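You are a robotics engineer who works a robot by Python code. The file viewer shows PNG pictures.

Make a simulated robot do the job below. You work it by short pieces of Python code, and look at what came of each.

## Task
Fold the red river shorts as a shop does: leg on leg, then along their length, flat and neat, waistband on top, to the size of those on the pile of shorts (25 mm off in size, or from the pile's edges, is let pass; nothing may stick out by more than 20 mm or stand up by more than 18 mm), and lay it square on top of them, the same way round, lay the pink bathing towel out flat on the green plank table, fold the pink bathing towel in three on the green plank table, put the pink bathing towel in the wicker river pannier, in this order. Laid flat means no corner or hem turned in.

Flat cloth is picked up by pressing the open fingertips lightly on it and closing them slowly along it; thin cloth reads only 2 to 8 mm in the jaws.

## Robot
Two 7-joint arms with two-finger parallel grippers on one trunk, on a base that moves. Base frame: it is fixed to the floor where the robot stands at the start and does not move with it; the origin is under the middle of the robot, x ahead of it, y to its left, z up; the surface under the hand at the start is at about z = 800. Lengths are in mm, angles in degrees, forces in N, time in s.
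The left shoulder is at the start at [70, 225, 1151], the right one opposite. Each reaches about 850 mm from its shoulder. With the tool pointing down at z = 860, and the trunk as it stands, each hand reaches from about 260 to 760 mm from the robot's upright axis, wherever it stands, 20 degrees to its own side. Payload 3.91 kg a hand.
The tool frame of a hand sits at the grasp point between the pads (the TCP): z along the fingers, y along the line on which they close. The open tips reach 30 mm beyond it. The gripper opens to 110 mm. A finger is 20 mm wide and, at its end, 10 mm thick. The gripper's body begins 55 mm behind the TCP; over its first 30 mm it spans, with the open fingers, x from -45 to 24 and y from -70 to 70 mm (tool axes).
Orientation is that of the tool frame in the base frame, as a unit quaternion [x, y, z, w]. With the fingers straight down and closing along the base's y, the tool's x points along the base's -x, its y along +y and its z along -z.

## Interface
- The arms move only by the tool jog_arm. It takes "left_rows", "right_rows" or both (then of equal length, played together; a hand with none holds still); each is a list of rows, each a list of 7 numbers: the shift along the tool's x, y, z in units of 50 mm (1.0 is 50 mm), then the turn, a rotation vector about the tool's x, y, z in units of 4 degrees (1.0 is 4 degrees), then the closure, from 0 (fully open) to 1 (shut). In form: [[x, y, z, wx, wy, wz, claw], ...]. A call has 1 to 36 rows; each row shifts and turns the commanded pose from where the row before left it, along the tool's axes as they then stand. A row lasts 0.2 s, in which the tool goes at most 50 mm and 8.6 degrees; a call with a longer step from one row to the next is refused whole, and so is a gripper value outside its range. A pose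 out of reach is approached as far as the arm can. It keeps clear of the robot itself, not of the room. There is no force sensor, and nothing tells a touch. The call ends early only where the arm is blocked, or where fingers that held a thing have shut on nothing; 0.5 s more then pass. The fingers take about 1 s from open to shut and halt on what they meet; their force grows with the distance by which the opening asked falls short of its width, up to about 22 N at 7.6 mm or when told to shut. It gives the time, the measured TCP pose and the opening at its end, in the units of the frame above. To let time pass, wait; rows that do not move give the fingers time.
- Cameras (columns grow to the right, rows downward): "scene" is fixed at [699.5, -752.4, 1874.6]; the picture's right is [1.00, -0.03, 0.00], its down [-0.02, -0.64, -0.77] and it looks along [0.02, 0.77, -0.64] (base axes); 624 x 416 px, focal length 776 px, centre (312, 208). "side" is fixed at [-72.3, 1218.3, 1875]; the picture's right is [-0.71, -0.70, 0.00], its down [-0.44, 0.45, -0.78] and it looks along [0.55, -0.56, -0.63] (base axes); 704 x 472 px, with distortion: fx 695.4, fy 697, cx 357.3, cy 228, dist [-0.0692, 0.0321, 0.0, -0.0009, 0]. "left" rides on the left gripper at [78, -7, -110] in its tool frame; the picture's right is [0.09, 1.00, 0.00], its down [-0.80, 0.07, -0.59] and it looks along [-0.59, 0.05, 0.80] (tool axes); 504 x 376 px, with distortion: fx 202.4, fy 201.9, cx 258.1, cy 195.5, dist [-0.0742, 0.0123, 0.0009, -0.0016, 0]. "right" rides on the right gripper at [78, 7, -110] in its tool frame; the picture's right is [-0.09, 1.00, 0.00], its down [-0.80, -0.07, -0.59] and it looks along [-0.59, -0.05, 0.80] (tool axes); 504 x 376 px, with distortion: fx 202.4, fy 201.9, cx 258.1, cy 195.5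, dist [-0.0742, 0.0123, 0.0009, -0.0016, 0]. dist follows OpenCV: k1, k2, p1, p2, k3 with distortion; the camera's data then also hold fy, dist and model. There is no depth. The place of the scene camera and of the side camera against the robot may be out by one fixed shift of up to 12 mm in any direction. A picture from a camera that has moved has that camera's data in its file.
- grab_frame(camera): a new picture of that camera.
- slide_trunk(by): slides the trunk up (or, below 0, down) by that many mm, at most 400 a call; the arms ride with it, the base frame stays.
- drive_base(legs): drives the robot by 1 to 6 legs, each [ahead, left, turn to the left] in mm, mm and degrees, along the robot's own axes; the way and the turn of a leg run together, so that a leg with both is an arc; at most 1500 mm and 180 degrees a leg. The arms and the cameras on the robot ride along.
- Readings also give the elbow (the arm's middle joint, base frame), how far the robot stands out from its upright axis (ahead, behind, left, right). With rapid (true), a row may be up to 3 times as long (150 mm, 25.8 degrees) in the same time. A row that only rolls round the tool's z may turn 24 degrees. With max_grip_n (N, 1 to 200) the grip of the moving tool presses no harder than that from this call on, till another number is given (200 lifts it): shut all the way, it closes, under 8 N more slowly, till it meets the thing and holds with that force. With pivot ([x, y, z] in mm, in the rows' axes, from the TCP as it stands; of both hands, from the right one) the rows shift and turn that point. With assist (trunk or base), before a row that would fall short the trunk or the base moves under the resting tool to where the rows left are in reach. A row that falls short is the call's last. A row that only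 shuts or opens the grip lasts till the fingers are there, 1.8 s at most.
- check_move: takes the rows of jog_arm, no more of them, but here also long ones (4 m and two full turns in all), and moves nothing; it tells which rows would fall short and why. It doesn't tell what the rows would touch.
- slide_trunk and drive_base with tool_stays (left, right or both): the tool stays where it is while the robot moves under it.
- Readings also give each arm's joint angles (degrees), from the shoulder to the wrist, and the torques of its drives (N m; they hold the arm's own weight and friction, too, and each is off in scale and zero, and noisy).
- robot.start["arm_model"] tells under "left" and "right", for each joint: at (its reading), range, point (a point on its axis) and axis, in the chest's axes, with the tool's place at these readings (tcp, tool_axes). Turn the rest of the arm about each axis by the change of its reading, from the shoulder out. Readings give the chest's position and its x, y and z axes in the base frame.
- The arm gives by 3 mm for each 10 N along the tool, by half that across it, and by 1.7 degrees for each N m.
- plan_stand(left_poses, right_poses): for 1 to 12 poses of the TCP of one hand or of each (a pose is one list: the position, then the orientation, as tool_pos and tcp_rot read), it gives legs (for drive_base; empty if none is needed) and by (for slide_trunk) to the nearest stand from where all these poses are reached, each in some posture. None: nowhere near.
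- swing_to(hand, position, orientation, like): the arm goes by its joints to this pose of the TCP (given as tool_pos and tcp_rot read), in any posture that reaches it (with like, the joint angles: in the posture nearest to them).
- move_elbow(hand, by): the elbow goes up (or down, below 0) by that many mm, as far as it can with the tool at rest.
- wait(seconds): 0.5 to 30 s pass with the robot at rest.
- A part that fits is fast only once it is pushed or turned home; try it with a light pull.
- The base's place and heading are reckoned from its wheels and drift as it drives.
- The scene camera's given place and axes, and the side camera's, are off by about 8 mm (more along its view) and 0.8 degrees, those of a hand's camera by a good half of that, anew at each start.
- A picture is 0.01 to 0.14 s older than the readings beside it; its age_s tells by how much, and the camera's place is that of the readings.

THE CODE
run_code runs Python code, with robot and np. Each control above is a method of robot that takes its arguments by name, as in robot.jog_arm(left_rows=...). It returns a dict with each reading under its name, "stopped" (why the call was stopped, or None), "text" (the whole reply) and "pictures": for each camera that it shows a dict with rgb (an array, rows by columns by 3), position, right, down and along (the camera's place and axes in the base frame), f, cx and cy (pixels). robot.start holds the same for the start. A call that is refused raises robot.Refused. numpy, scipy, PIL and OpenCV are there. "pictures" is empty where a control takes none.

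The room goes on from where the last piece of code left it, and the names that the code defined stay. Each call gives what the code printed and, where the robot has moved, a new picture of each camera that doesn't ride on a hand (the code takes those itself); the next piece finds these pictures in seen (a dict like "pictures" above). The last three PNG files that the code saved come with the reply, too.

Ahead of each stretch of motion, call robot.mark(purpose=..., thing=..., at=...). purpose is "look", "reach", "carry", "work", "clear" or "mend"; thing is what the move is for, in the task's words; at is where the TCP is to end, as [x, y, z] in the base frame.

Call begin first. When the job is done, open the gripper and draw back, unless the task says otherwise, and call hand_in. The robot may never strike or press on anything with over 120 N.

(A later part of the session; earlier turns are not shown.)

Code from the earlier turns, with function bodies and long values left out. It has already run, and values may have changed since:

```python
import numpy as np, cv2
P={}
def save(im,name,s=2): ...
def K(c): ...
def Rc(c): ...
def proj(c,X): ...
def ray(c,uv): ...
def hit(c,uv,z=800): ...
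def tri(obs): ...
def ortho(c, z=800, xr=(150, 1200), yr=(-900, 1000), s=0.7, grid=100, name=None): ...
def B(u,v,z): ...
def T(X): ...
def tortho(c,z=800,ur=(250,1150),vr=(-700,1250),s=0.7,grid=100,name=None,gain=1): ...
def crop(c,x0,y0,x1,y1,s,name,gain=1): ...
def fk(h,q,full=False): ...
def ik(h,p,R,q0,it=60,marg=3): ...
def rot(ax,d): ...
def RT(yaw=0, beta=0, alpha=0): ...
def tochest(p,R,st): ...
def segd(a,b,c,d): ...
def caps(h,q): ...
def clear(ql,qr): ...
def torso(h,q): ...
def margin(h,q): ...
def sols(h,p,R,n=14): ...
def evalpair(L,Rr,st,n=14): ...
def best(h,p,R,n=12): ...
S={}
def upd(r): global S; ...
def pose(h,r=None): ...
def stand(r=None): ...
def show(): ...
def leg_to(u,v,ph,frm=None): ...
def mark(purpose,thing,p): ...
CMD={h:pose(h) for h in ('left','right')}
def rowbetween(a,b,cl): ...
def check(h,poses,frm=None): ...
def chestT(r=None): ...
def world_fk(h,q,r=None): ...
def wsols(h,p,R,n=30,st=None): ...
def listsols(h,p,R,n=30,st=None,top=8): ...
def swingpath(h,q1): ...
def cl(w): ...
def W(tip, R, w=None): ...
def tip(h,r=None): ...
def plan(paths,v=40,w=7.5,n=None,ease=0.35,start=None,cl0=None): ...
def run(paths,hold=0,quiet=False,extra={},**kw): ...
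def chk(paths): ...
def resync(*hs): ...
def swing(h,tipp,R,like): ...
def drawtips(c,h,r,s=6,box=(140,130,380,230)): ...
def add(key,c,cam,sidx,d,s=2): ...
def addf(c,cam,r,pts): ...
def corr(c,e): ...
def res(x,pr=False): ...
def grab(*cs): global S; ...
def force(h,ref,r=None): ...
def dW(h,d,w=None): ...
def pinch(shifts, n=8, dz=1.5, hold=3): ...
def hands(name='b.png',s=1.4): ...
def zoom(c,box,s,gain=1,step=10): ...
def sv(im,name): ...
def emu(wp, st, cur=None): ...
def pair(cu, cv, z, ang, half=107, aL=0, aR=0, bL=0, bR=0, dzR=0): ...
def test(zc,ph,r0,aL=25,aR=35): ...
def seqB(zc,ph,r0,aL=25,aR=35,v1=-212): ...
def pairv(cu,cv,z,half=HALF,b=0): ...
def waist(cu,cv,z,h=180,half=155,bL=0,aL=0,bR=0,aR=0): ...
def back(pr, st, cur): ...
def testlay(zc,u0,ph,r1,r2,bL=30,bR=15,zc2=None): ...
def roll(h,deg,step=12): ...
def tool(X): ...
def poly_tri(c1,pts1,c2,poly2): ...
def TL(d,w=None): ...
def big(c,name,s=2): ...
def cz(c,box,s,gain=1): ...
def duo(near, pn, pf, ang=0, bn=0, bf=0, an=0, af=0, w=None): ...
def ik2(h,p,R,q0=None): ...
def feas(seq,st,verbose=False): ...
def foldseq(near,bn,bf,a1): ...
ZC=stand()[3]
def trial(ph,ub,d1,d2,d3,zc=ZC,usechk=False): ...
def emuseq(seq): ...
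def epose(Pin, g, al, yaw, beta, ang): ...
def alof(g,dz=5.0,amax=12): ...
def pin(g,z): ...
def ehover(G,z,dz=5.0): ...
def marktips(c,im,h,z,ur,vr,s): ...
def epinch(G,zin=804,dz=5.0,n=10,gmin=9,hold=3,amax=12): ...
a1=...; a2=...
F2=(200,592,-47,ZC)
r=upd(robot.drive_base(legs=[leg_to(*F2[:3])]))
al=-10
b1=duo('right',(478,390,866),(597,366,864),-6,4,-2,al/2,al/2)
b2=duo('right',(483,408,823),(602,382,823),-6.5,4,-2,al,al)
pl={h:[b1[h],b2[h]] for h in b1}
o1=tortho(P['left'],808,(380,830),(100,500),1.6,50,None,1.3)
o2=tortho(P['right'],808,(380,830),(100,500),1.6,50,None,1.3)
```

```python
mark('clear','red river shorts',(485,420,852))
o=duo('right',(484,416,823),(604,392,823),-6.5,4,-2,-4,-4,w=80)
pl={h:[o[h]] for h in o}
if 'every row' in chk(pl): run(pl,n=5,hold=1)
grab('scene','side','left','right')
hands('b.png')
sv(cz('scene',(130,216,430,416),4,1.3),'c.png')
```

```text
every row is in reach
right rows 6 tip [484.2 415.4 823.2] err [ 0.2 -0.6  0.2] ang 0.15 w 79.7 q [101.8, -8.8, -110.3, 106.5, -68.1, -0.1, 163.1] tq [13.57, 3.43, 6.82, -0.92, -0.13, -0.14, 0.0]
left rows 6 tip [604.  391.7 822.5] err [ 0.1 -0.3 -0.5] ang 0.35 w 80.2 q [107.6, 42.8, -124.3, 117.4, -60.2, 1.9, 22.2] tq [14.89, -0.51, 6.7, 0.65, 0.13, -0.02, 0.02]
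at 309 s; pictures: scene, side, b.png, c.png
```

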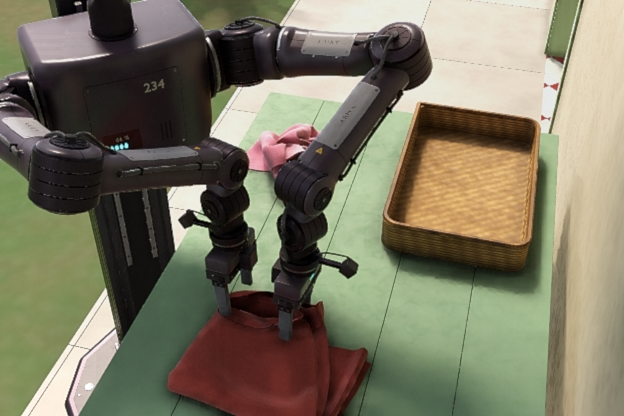

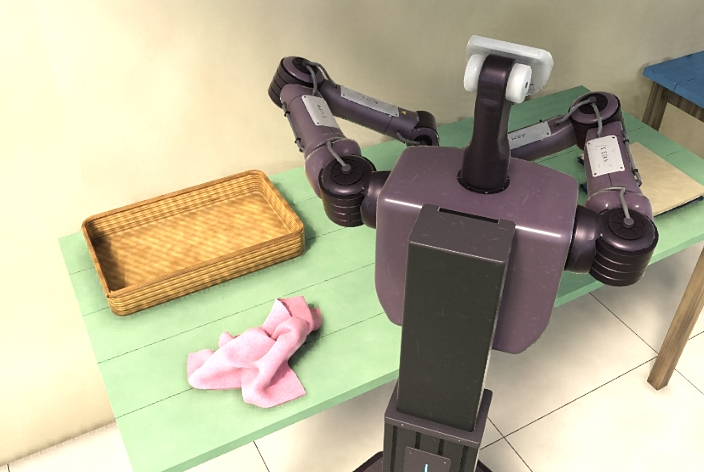

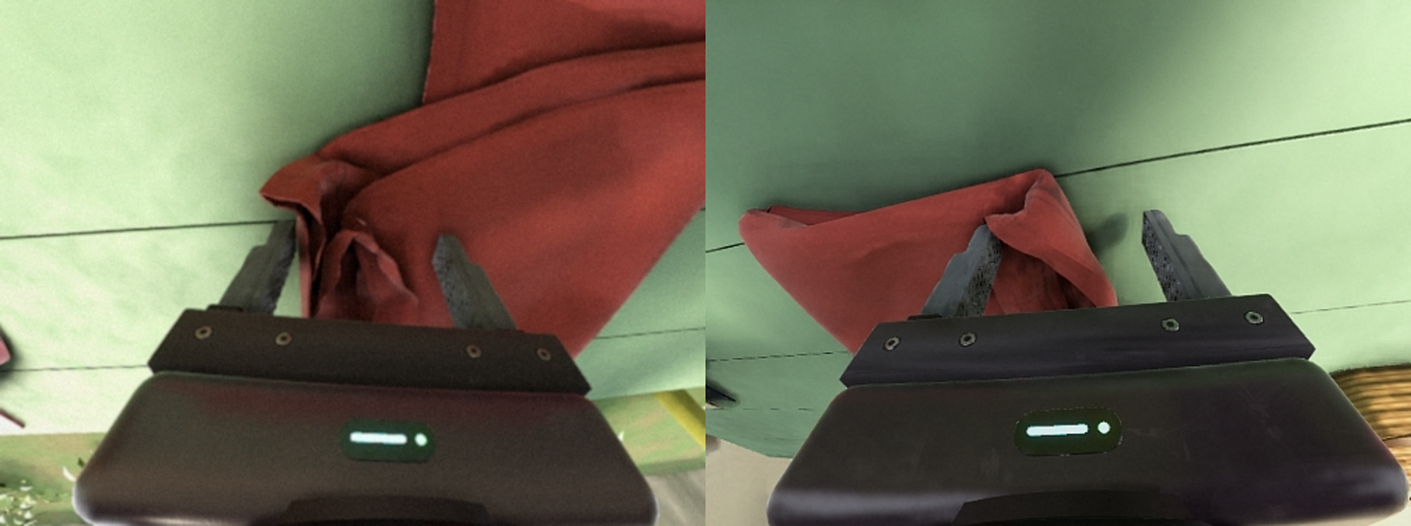

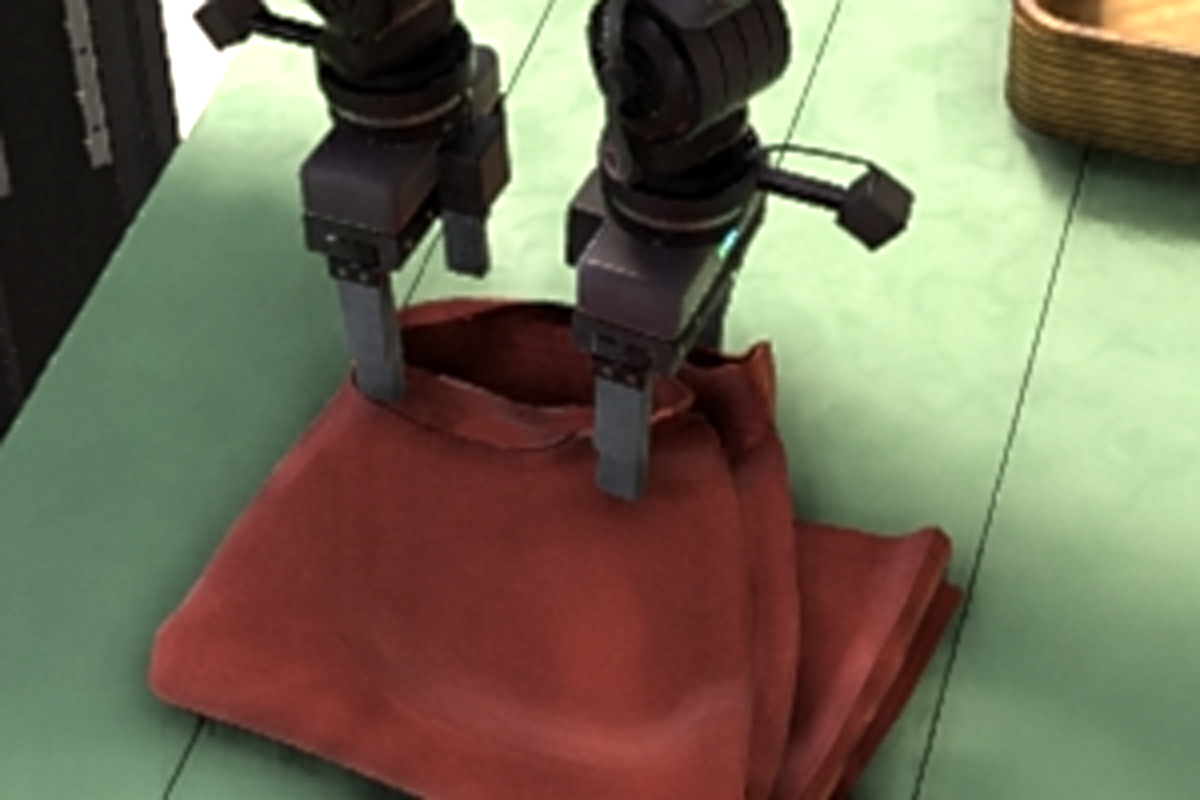

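```python
def combpose(h,u,vf,z,g,al,ang,beta):
    # (u,vf,z): lowest edge of the trailing (-v) finger, vf at its inner face
    yaw=0 if h=='right' else 180
    Rz=rot('z',ang);R=Rz@RT(yaw,beta,al);y=Rz@rot('x',al)@np.array([0,1.,0])
    p=np.array([u,vf,z+(10*np.sin(np.radians(al)) if al>0 else 0)])+y*g/2
    return W(p,R,g)
cp={'right':[combpose('right',484,352,822,108,0,-6.5,2),combpose('right',486,352,812.6,108,0,-6.5,2),combpose('right',491,395,812.2,104,2,-6.5,2),combpose('right',495,430,809,90,6,-6.5,2),combpose('right',500,478,808,46,10,-6.5,2)],
    'left':[combpose('left',598,335,822,108,0,-6.5,-2),combpose('left',600,335,812.6,108,0,-6.5,-2),combpose('left',605,378,812.2,104,2,-6.5,-2),combpose('left',610,413,809,90,6,-6.5,-2),combpose('left',615,463,808,46,10,-6.5,-2)]}
print(feas([{h:cp[h][i] for h in cp} for i in range(5)],tuple(stand()),True)[:2])
t=chk(cp)
```

```text
[ 107.   38. -124.  112.  -63.    5.   22.] [  88.   -2. -101.  100.  -79.   -5.  151.] 0.0 27 226 125
[ 105.   38. -124.  111.  -62.    5.   21.] [  88.   -3. -102.   99.  -78.   -6.  150.] 0.1 27 228 126
[ 107.   44. -127.  117.  -64.    4.   20.] [  86.   -7. -101.   97.  -77.   -6.  153.] 0.0 29 222 108
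[ 109.   45. -128.  118.  -67.    4.   20.] [  85.   -8. -100.   97.  -75.   -5.  154.] 0.0 29 220 100
[ 109.   46. -130.  119.  -70.    5.   20.] [ 83.  -9. -99.  96. -73.  -5. 153.] 0.0 28 217 94
(np.float64(0.1549973890938959), np.float64(27.29603512455317))
every row is in reach
at 309 s; pictures: scene, side
```

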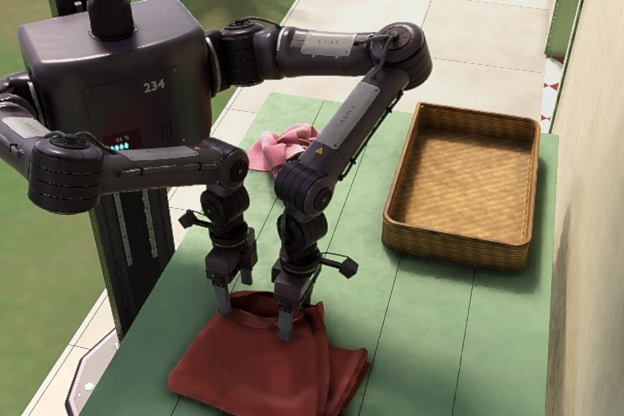

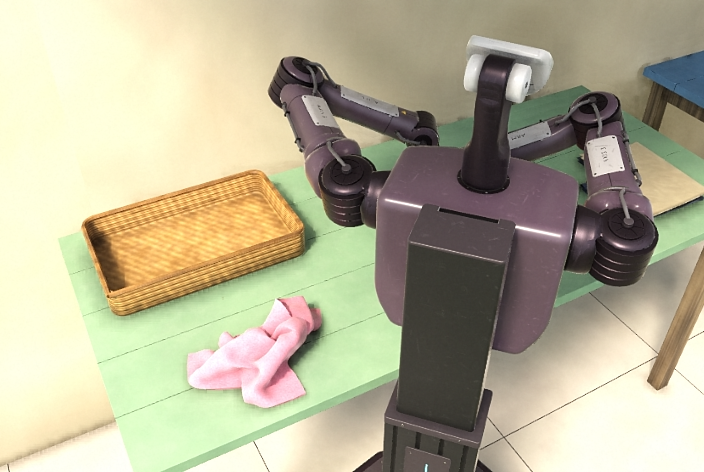

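```python
mark('work','red river shorts',(500,500,842))
run({h:cp[h][:2] for h in cp},v=8,w=3,quiet=True)
run({h:cp[h][2:4] for h in cp},v=12,w=3)
grab('scene','side','left','right')
hands('b.png')
sv(cz('scene',(130,216,430,416),4,1.3),'c.png')
```

```text
right rows 8 tip [500.2 474.  814.5] err [ 0.2 -0.4 -0.3] ang 0.2 w 89.0 q [96.7, -10.9, -108.5, 101.0, -63.3, 2.8, 160.9] tq [13.26, 1.72, 7.66, -0.76, 0.09, 0.06, -0.09]
left rows 8 tip [614.9 456.7 814.9] err [-0.1 -0.8  0.1] ang 0.27 w 91.5 q [109.6, 44.3, -128.7, 119.5, -66.7, 4.6, 21.5] tq [13.57, -1.15, 6.18, 0.32, -0.23, 0.05, 0.06]
at 312 s; pictures: scene, side, b.png, c.png
```

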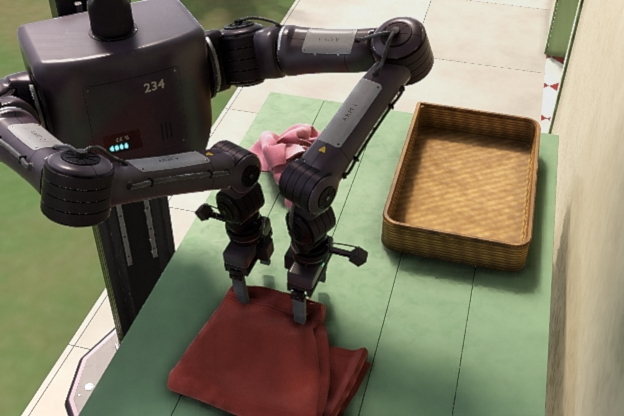

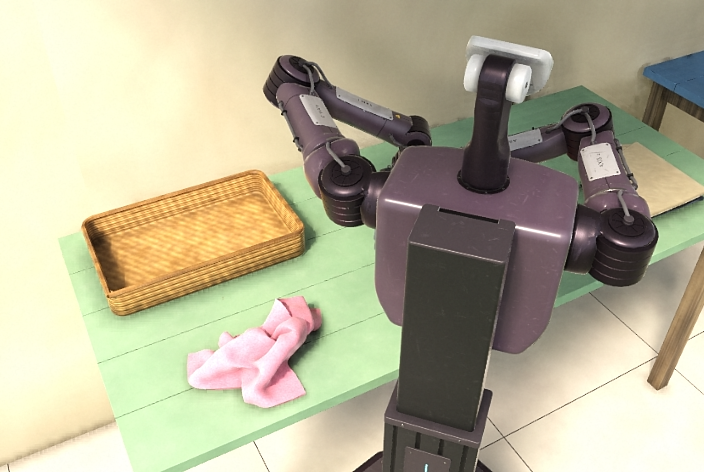

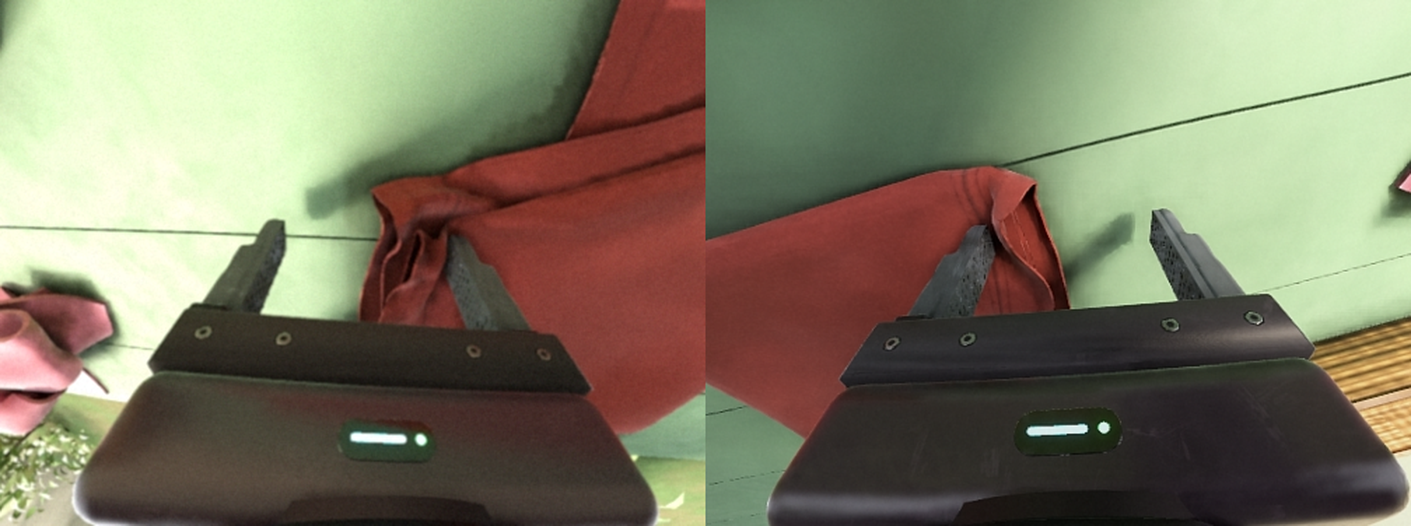

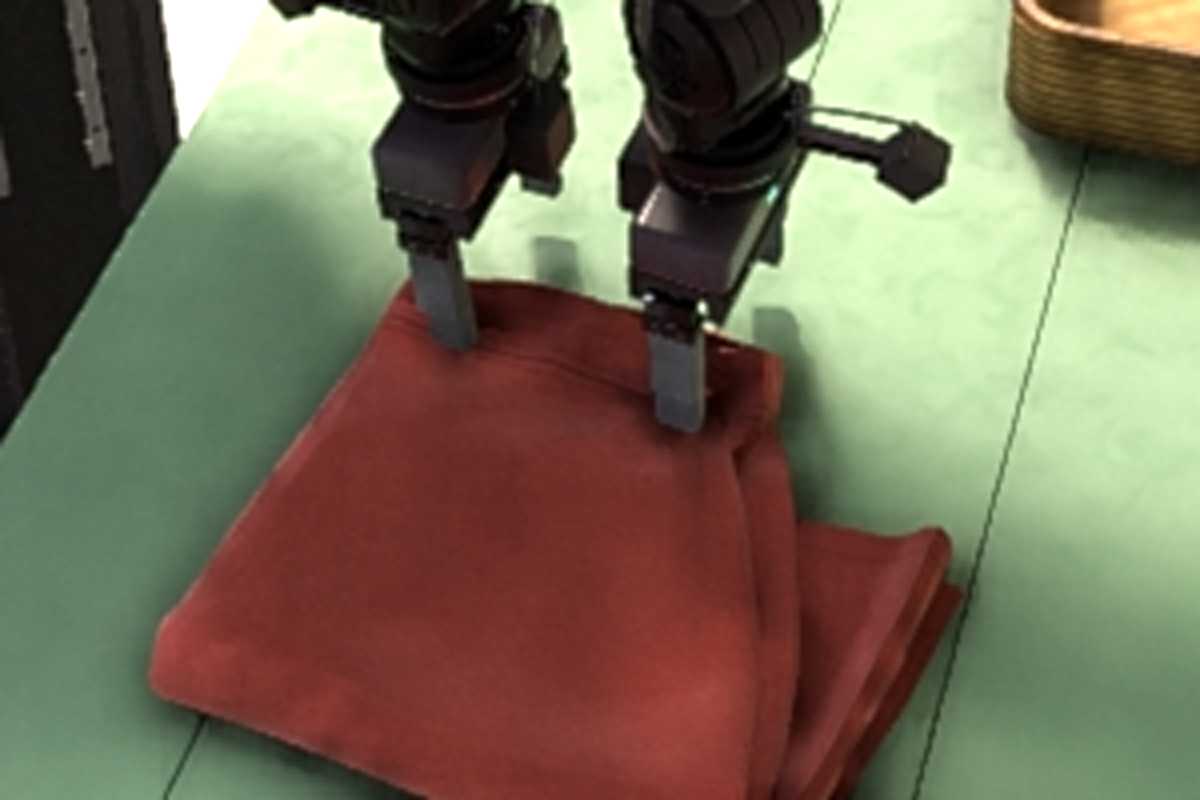

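```python
run({h:cp[h][4:] for h in cp},v=12,w=3,quiet=True)
up=duo('right',(498,490,880),(616,475,880),-6.5,4,-2,6,6,w=56)
mid=duo('right',(500,380,935),(650,365,935),-6,4,0,4,4,w=60)
pl={h:[up[h],mid[h]] for h in up}
mark('reach','red river shorts',(480,230,900))
if 'every row' in chk(pl): run(pl,v=28)
grab('scene','side','left','right')
hands('b.png')
o1=tortho(P['left'],808,(380,830),(100,520),1.6,50,None,1.3)
o2=tortho(P['right'],808,(380,830),(100,520),1.6,50,None,1.3)
sv(np.hstack([o1,o2]),'a.png')
sv(cz('scene',(130,216,430,416),4,1.3),'c.png')
```

```text
every row is in reach
right rows 9 tip [498.9 379.8 934.9] err [-1.2 -0.3 -0.2] ang 0.29 w 59.8 q [109.3, 6.7, -98.0, 109.6, -72.4, 14.2, 153.8] tq [14.43, 2.89, 7.62, -2.69, 0.05, -0.12, -0.03]
left rows 9 tip [650.1 365.1 935.5] err [0.3 0.  0.5] ang 0.46 w 59.5 q [121.4, 34.0, -121.4, 105.5, -75.0, 22.6, 18.1] tq [15.85, -0.42, 6.87, -1.65, -0.02, -0.08, 0.05]
at 316 s; pictures: scene, side, b.png, a.png, c.png
```

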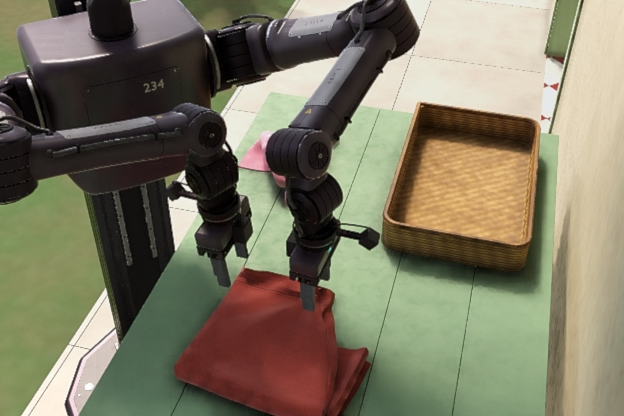

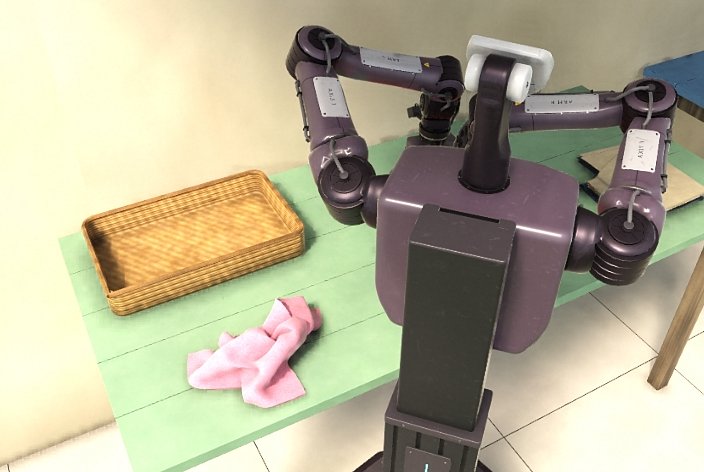

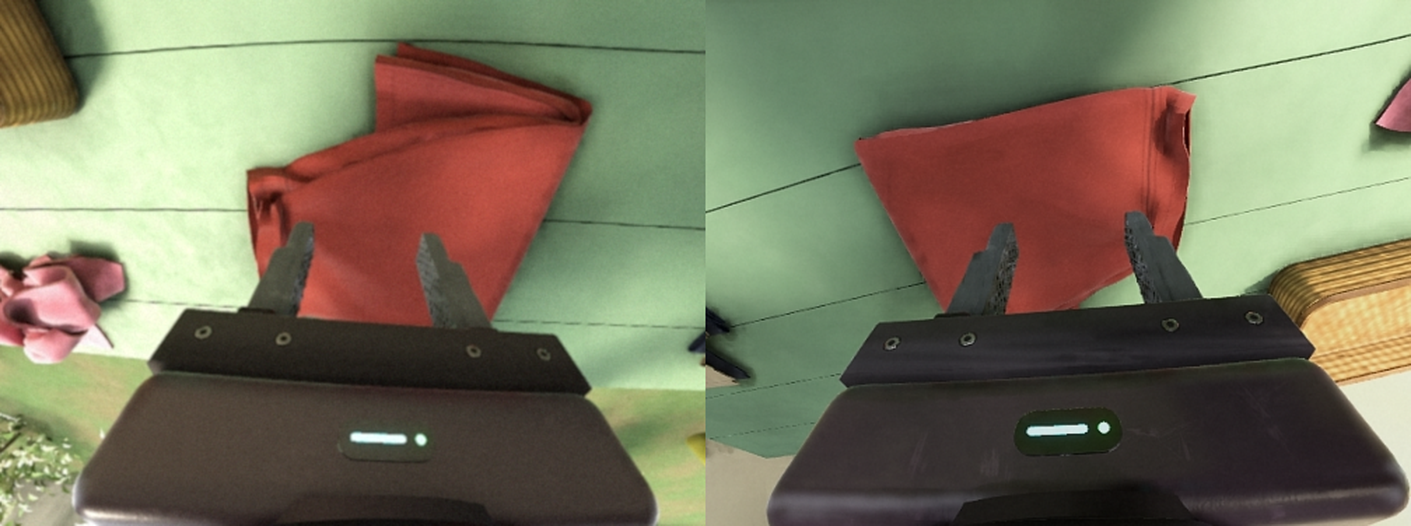

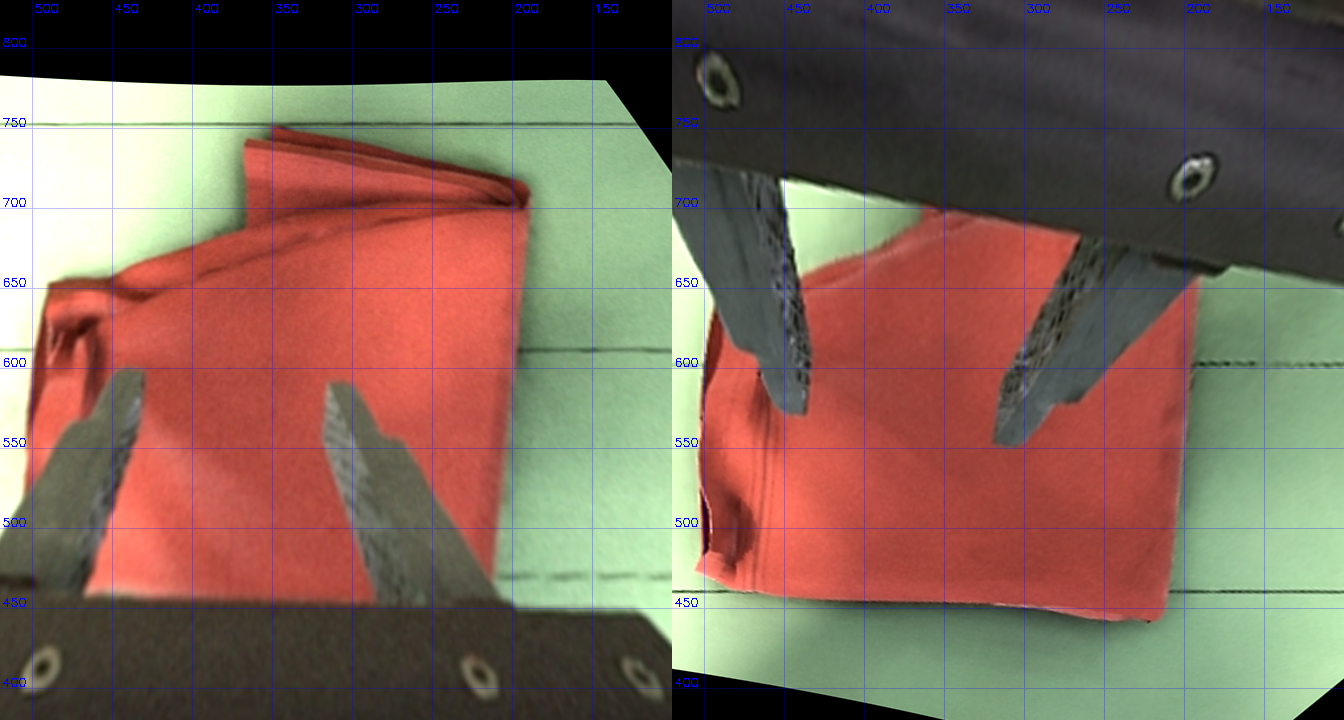

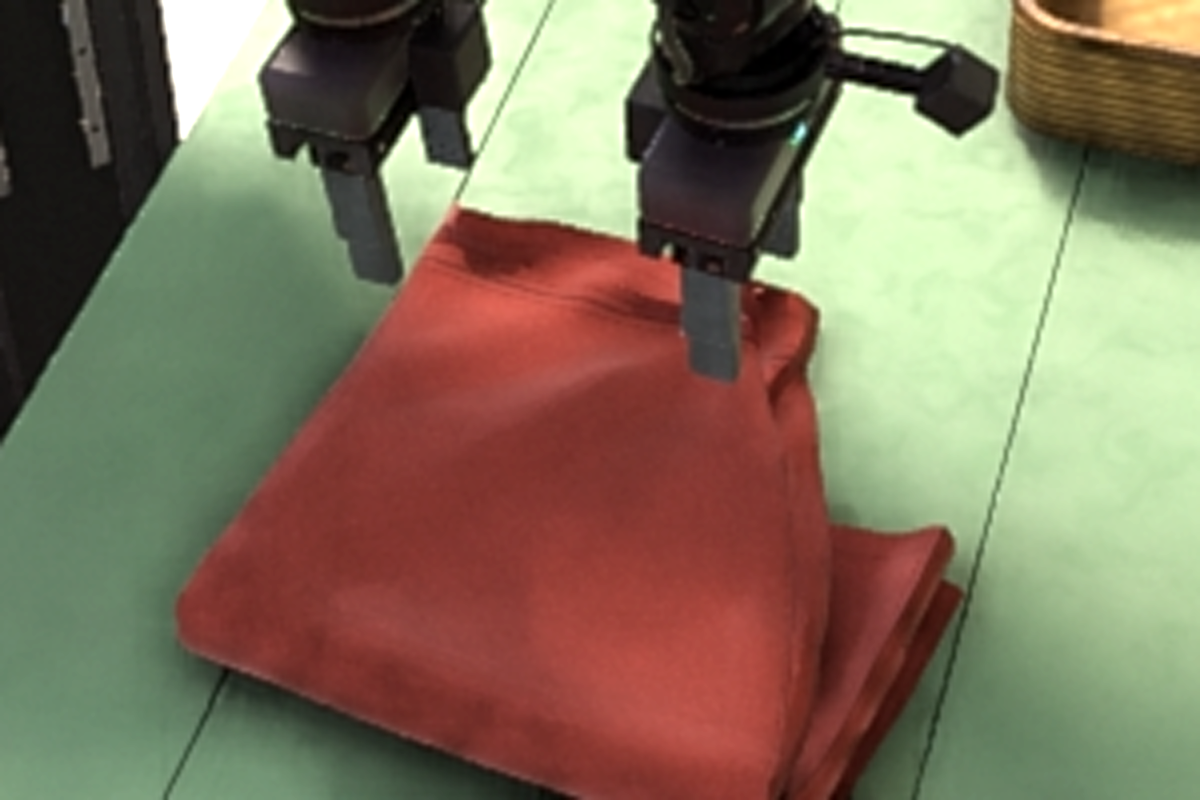

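```python
mark('mend','red river shorts',(500,432,834))
ref=dict(S)
h1=duo('right',(500,455,850),(618,444,850),-5.5,2,-2,0,0,w=44)
h2=duo('right',(500,459,803.8),(616,448,803.8),-5.5,1,-1,0,0,w=44)
h3=duo('right',(497.5,433,804),(613.3,420,804),-5.5,1,-1,0,0,w=44)
h4=duo('right',(497,425,850),(616,412,850),-5.5,2,-2,0,0,w=50)
h5=duo('right',(495,370,925),(645,355,925),-6,4,0,4,4,w=60)
if 'every row' in chk({h:[x[h] for x in (h1,h2,h3,h4,h5)] for h in h1}):
    run({h:[h1[h],h2[h]] for h in h1},v=20,quiet=True)
    print(force('left',ref),force('right',ref),tip('left'),tip('right'))
    run({h:[h3[h]] for h in h1},v=7)
    grab('scene');sv(cz('scene',(130,216,430,416),4,1.3),'b.png')
    run({h:[h4[h],h5[h]] for h in h1},v=28,quiet=True)
grab('scene','side','left','right')
o1=tortho(P['left'],812,(380,830),(100,520),1.6,50,None,1.3)
o2=tortho(P['right'],812,(380,830),(100,520),1.6,50,None,1.3)
sv(np.hstack([o1,o2]),'a.png')
sv(cz('scene',(130,216,430,416),4,1.3),'c.png')
```

```text
every row is in reach
[ 4.8 -0.6  8. ] [ 2.9 -0.2  6. ] [615.80340559 447.62929109 806.00779864] [499.70257549 459.30860383 805.9048557 ]
right rows 7 tip [497.4 434.1 805.9] err [-0.1  0.9  1.9] ang 0.37 w 43.0 q [98.5, -10.6, -111.6, 99.9, -65.2, 3.3, 158.3] tq [12.93, 3.2, 5.28, -0.8, -0.64, -0.3, -0.03]
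left rows 7 tip [613.  420.8 806. ] err [-0.1  0.6  2. ] ang 0.47 w 43.8 q [102.7, 45.0, -121.7, 116.7, -65.7, -0.7, 20.7] tq [12.28, -1.24, 6.29, 0.39, 0.76, -0.21, 0.02]
at 323 s; pictures: scene, side, b.png, a.png, c.png
```

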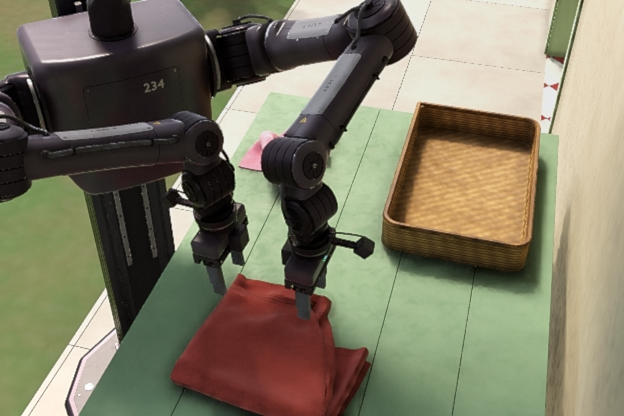

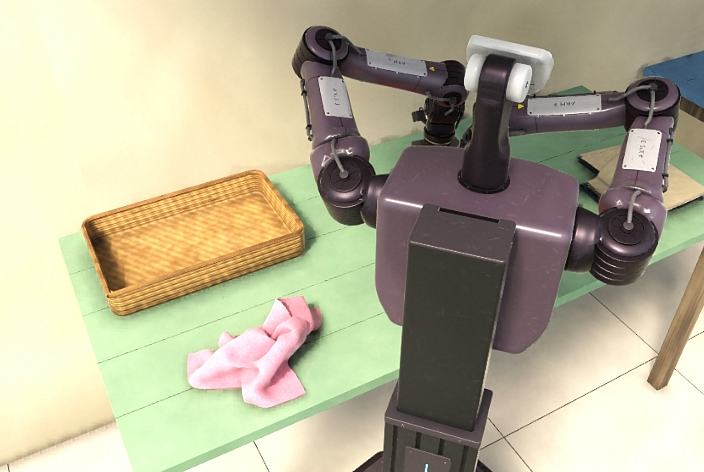

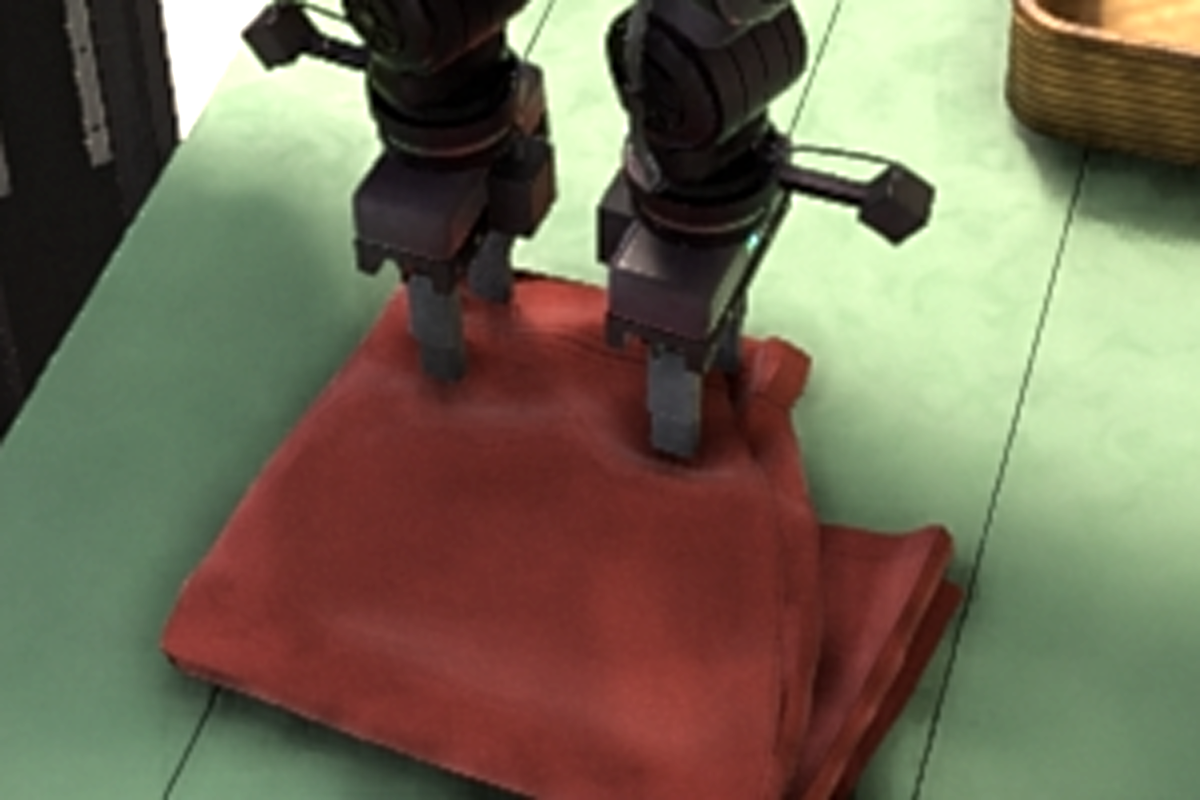

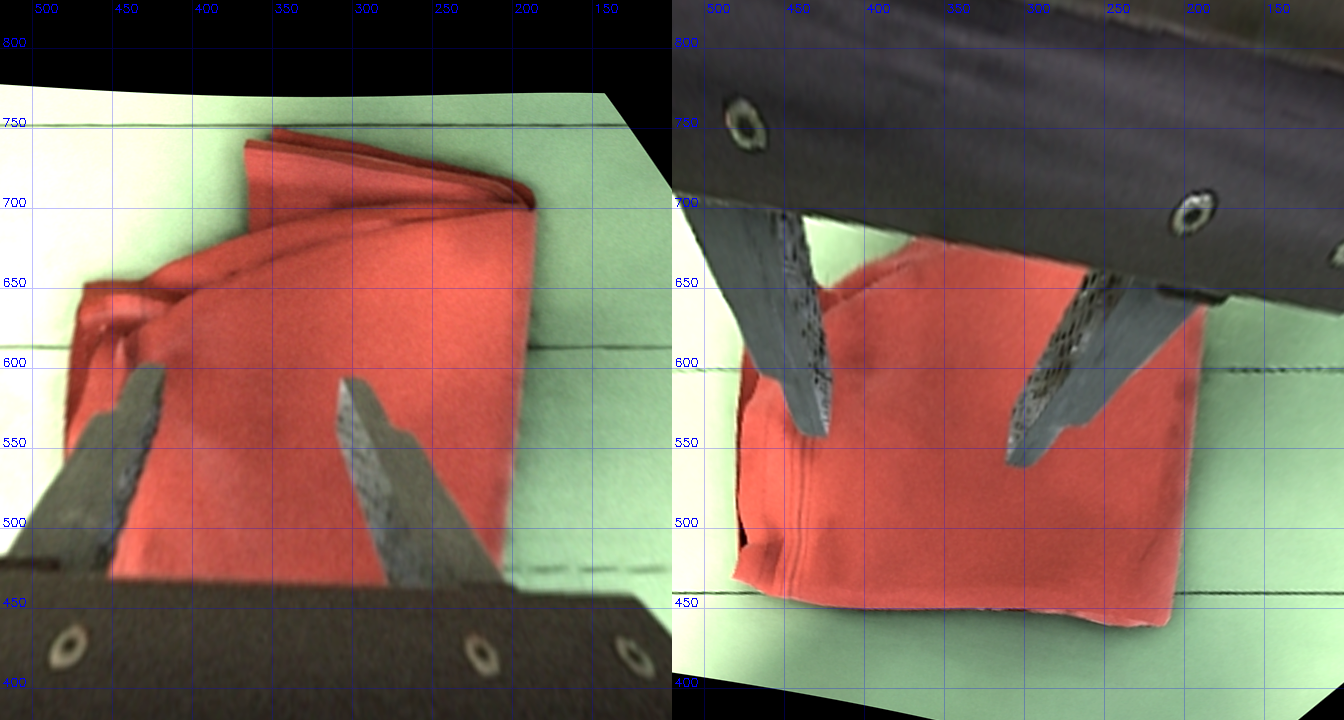

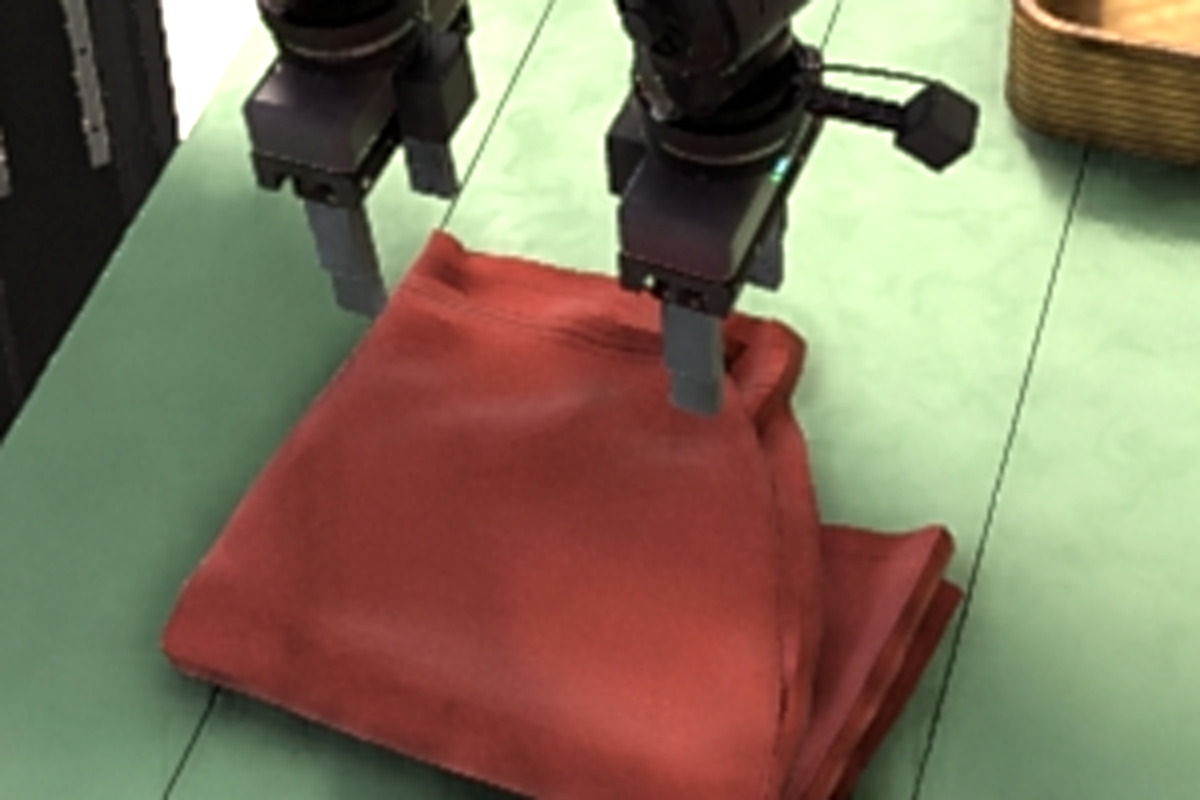

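```python
G={'right':dict(u=478,ve=205,w=40,yaw=0,beta=2,ang=-5,gmin=12),'left':dict(u=668,ve=187,w=40,yaw=180,beta=2,ang=-5,gmin=12)}
def eclosed(G,z,dz,amax): return {h:epose(pin(g,z),g['gmin'],alof(g['gmin'],dz,amax),g['yaw'],g['beta'],g['ang']) for h,g in G.items()}
def alof(g,dz=5.0,amax=28): return min(amax,np.degrees(np.arcsin(dz/(g+10))))
for Fv in (587,520,480,440):
    Fg=(206,Fv,-47.6,ZC)
    seq=[(Fg,ehover(G,880,10)),(Fg,ehover(G,810,10)),(Fg,eclosed(G,810,10,26))]
    print(Fv,feas(seq,None)[:2])
for Fv in (0,-40,-80,-120):
    Fe=(180,Fv,-46,ZC)
    seq=[(Fe,duo('right',(445,-270,858),(635,-276,858),-2,2,2,26,26)),(Fe,duo('right',(441,-360,850),(631,-366,850),-2,2,2,26,26)),(Fe,duo('right',(441,-365,828),(631,-371,828),-2,2,2,26,26))]
    print(Fv,feas(seq,None)[:2])
```

```text
587 (np.float64(43.395758382945665), -99)
520 (np.float64(6.410490263431742), -99)
480 (np.float64(0.13318377475893065), np.float64(58.858506570342655))
440 (np.float64(0.1289208725711516), np.float64(67.10441526328185))
0 (np.float64(1.716761226181872), -99)
-40 (np.float64(47.90523684414587), -99)
-80 (np.float64(3.9841576478461147), -99)
-120 (np.float64(0.21587490446748492), np.float64(53.77569288694579))
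at 323 s; pictures: none, as the robot has not moved
```

```python
Fg=(206,465,-47.6,ZC);Fe=(190,-130,-46,ZC)
seq=[(Fg,ehover(G,880,10)),(Fg,ehover(G,810,10)),(Fg,eclosed(G,810,10,25)),(Fg,duo('right',(466,245,858),(656,236,858),-3,2,2,22,22)),
     (Fe,duo('right',(445,-320,858),(635,-326,858),-2,2,2,22,22)),(Fe,duo('right',(441,-365,828),(631,-371,828),-2,2,2,22,22)),(Fe,duo('right',(441,-410,830),(631,-416,830),-2,2,2,10,10))]
print(feas(seq,None,True)[:2])
t=chk(emuseq(seq))
print([np.round(emu(CMD[h]+(None,),tuple(stand()),Fg)[0]) for h in ('right','left')])
```

```text
[ 110.   20. -125.   85.  -76.   22.   12.] [ 93.  17. -96. 106. -74.   8. 138.] 0.1 73 233 181
[ 102.   18. -127.   81.  -70.   17.   13.] [  86.   15. -103.  102.  -68.    1.  133.] 0.1 74 232 181
[  99.    4. -134.   66.  -80.   29.    6.] [  82.   21. -100.  100.  -62.   10.  126.] 0.1 64 215 194
[ 108.   12. -130.   81.  -80.   28.   13.] [ 87.  22. -97. 107. -68.  11. 132.] 0.1 66 224 181
[ 109.   16. -129.   88.  -80.   26.   17.] [ 86.  22. -96. 111. -67.   8. 136.] 0.0 68 229 155
[ 103.    6. -131.   74.  -78.   28.   14.] [  85.   27. -100.  107.  -65.    9.  127.] 0.0 64 217 186
[ 104.   11. -126.   78.  -70.   22.   18.] [  90.   24. -102.  107.  -71.    3.  129.] 0.0 69 223 200
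(np.float64(0.1379473005254202), np.float64(64.22527055698603))
every row is in reach
[array([492., 246., 956.]), array([645., 231., 956.])]
at 323 s; pictures: scene, side
```

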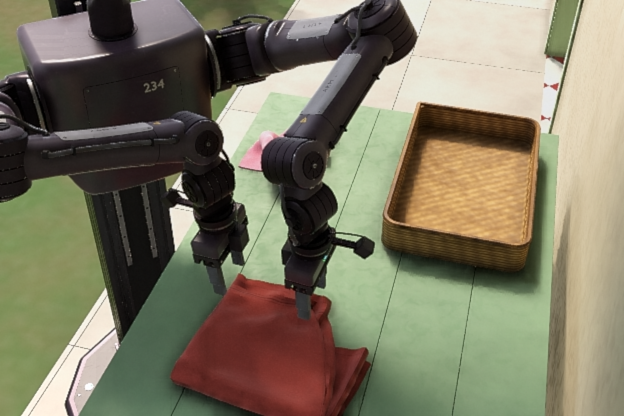

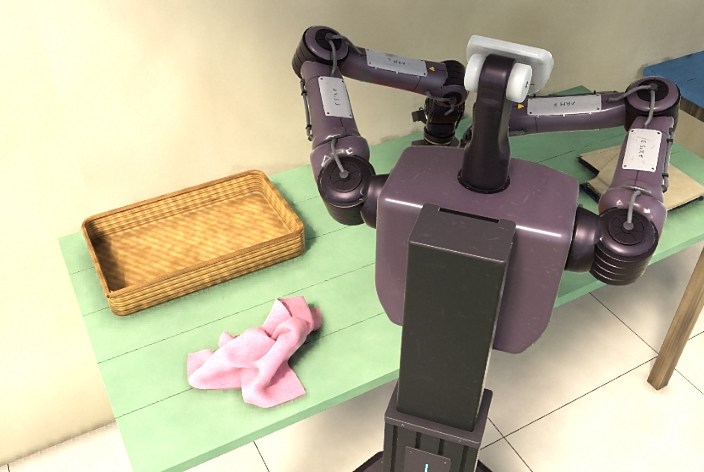

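```python
mark('reach','red river shorts',(478,225,835))
r=upd(robot.drive_base(legs=[leg_to(*Fg[:3])]));resync()
print(r.get('stopped'),stand())
hv=ehover(G,865,10)
pl={h:[hv[h]] for h in hv}
if 'every row' in chk(pl): run(pl,v=22,w=4)
grab('scene','side','left','right')
hands('b.png')
ims=[]
for h,ur in (('left',(600,740)),('right',(410,550))):
    vr=(150,290);im=tortho(P[h],812,ur,vr,5,20,None,1.2);ims.append(marktips(P[h],im,h,812,ur,vr,5))
sv(np.hstack(ims),'a.png')
print(T(P['left']['position']),T(P['right']['position']))
```

```text
None [ 208.76326343  461.85710977  -47.3        1180.8       ]
every row is in reach
right rows 6 tip [479.6 225.  860.9] err [-0.3 -0.2 -0.1] ang 0.38 w 41.4 q [101.3, 15.7, -107.3, 110.0, -62.6, 10.4, 142.7] tq [14.67, 1.22, 7.92, -1.22, 0.35, 0.09, -0.09]
left rows 6 tip [669.5 207.8 860.9] err [-0.1  0.5 -0.1] ang 0.22 w 41.6 q [110.3, 19.0, -126.7, 87.2, -73.3, 21.9, 14.9] tq [18.6, 0.71, 6.18, -1.67, -0.3, -0.11, 0.02]
[ 741.74496924  183.23938327 1001.35773358] [398.94347266 209.88893897 995.65759721]
at 326 s; pictures: scene, side, b.png, a.png
```

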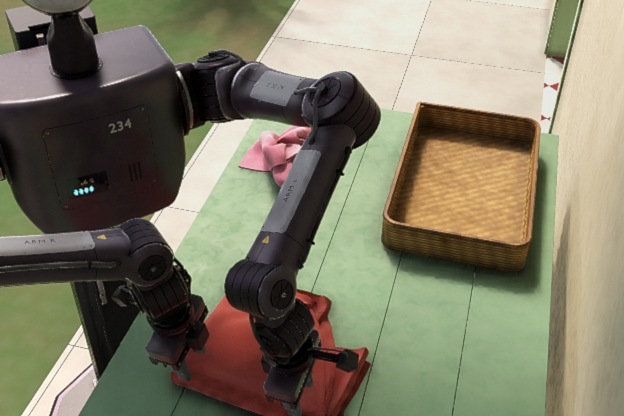

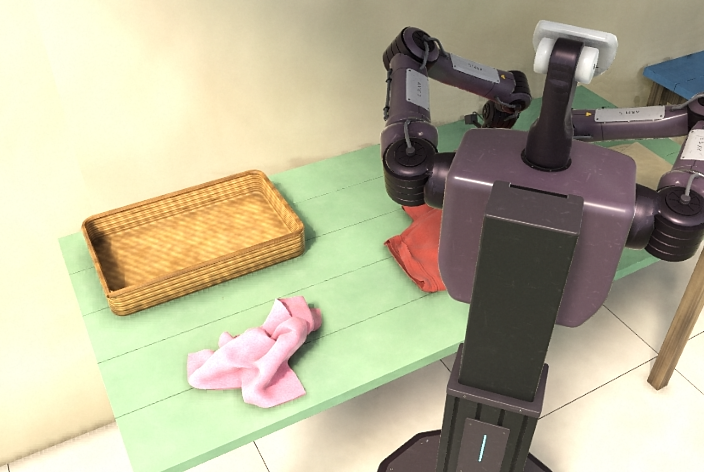

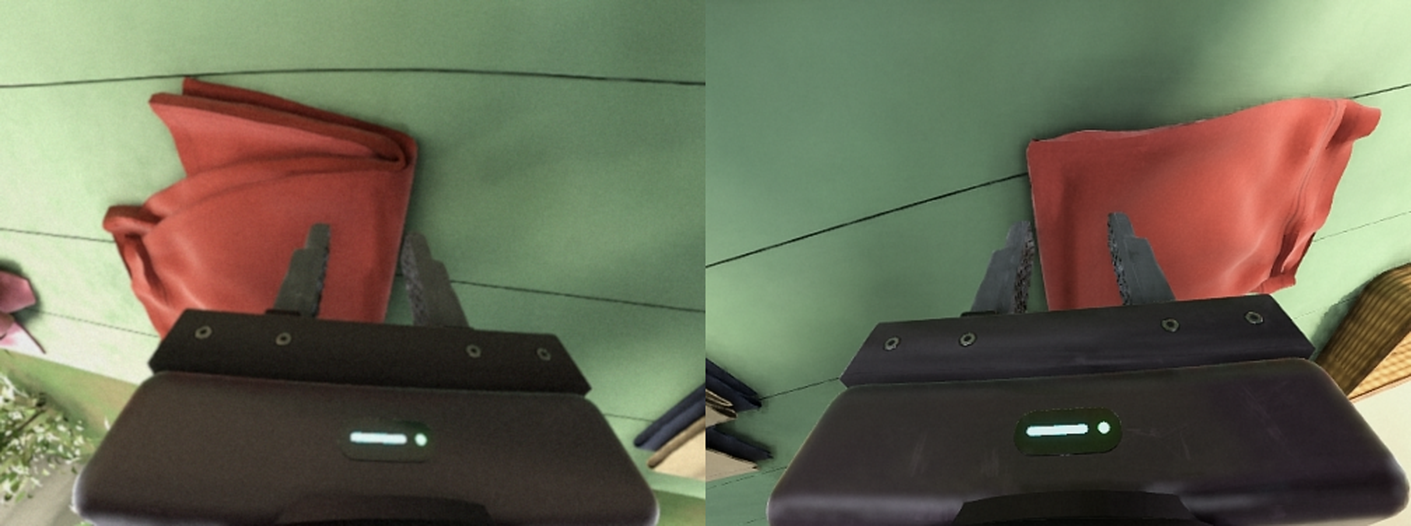

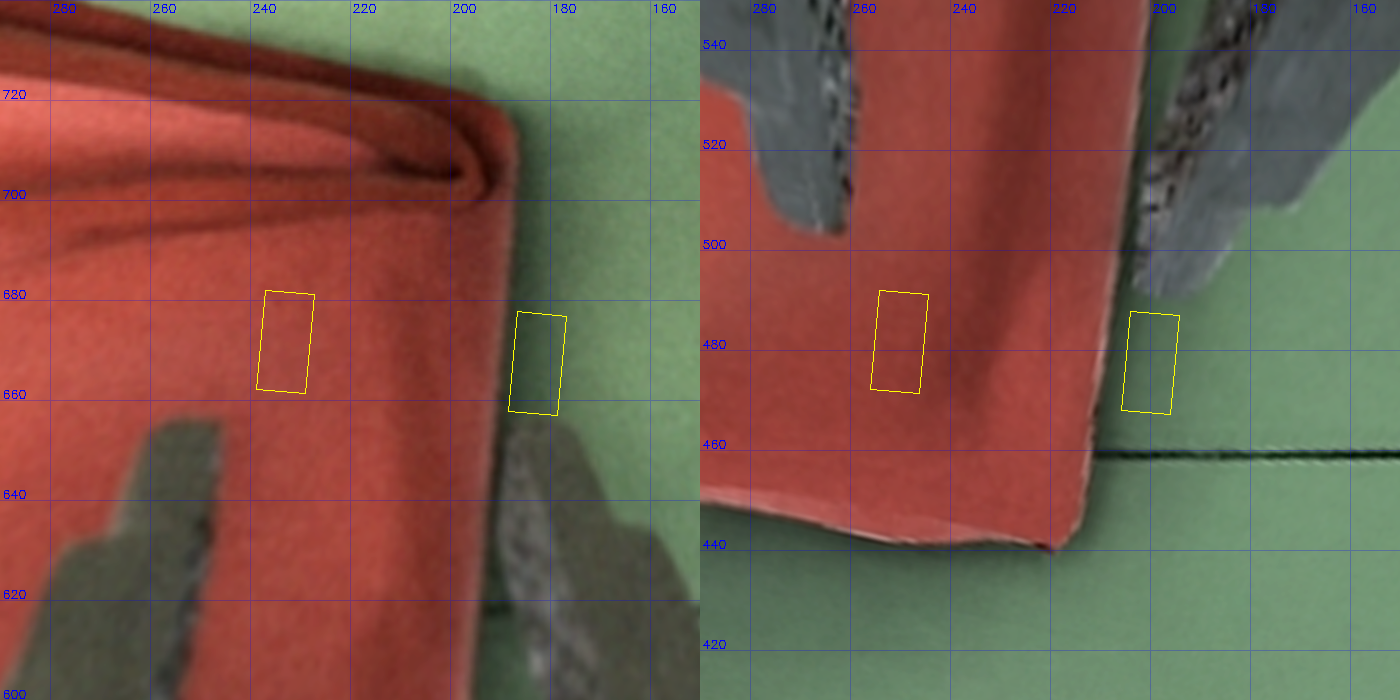

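```python
ref=dict(S)
G['right'].update(ve=206,w=38);G['left'].update(ve=186,w=39)
a_=ehover(G,828,10.5);b_=ehover(G,809.8,10.5)
run({h:[a_[h],b_[h]] for h in G},v=12,hold=1)
print(force('left',ref),force('right',ref))
ok=all(abs(pose(h)[0][2]-CMD[h][0][2])<4 for h in G)
if ok:
    epinch(G,zin=809.8,dz=10.5,n=9,gmin=12,amax=24)
    print([np.round(tip(h),1) for h in G])
    mark('carry','red river shorts',(441,-372,860))
    l1=duo('right',(tip('right')[0]-2,tip('right')[1]-4,832),(tip('left')[0]-2,tip('left')[1]-2,832),-5,2,2,24,24)
    l2=duo('right',(tip('right')[0]-8,tip('right')[1]-14,856),(tip('left')[0]-7,tip('left')[1]-6,856),-3.5,2,2,22,22)
    pl={h:[l1[h],l2[h]] for h in G}
    if 'every row' in chk(pl): run(pl,v=12)
grab('scene','side','left','right');hands('b.png')
sv(cz('scene',(130,216,430,416),4,1.3),'c.png')
```

```text
right rows 8 tip [479.7 224.8 806.9] err [-0.1 -0.5  1.3] ang 0.29 w 38.2 q [95.5, 14.6, -112.4, 106.0, -57.5, 6.0, 138.7] tq [13.57, 0.86, 6.26, -0.65, 0.29, -0.05, -0.13]
left rows 8 tip [669.9 205.8 806.9] err [0.2 0.  1.3] ang 0.27 w 38.6 q [103.4, 16.4, -128.5, 82.5, -69.8, 18.4, 14.9] tq [17.18, 0.41, 5.29, -1.5, -0.21, 0.17, 0.01]
[ 0.1 -0.3  3.2] [ 0.8 -0.4  3.8]
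right tip [482.2 236.8 810.4] err [ 1.2 -1.5  3.1] w 9.3
left tip [670.3 217.  810.2] err [-0.8 -2.3  2.9] w 9.1
[array([482.2, 236.8, 810.4]), array([670.3, 217. , 810.2])]
every row is in reach
right rows 7 tip [474.4 222.2 855.9] err [ 0.2 -0.6 -0.1] ang 0.12 w 8.2 q [98.0, 22.8, -108.2, 108.6, -56.8, 16.8, 134.5] tq [15.74, 1.44, 8.05, -0.45, 0.34, 0.27, -0.04]
left rows 7 tip [663.5 211.7 855.8] err [ 0.1  0.7 -0.2] ang 0.35 w 8.3 q [109.3, 6.4, -134.0, 76.9, -77.5, 32.7, 13.0] tq [19.6, 1.3, 4.42, -2.72, -0.75, -0.11, 0.04]
at 334 s; pictures: scene, side, b.png, c.png
```

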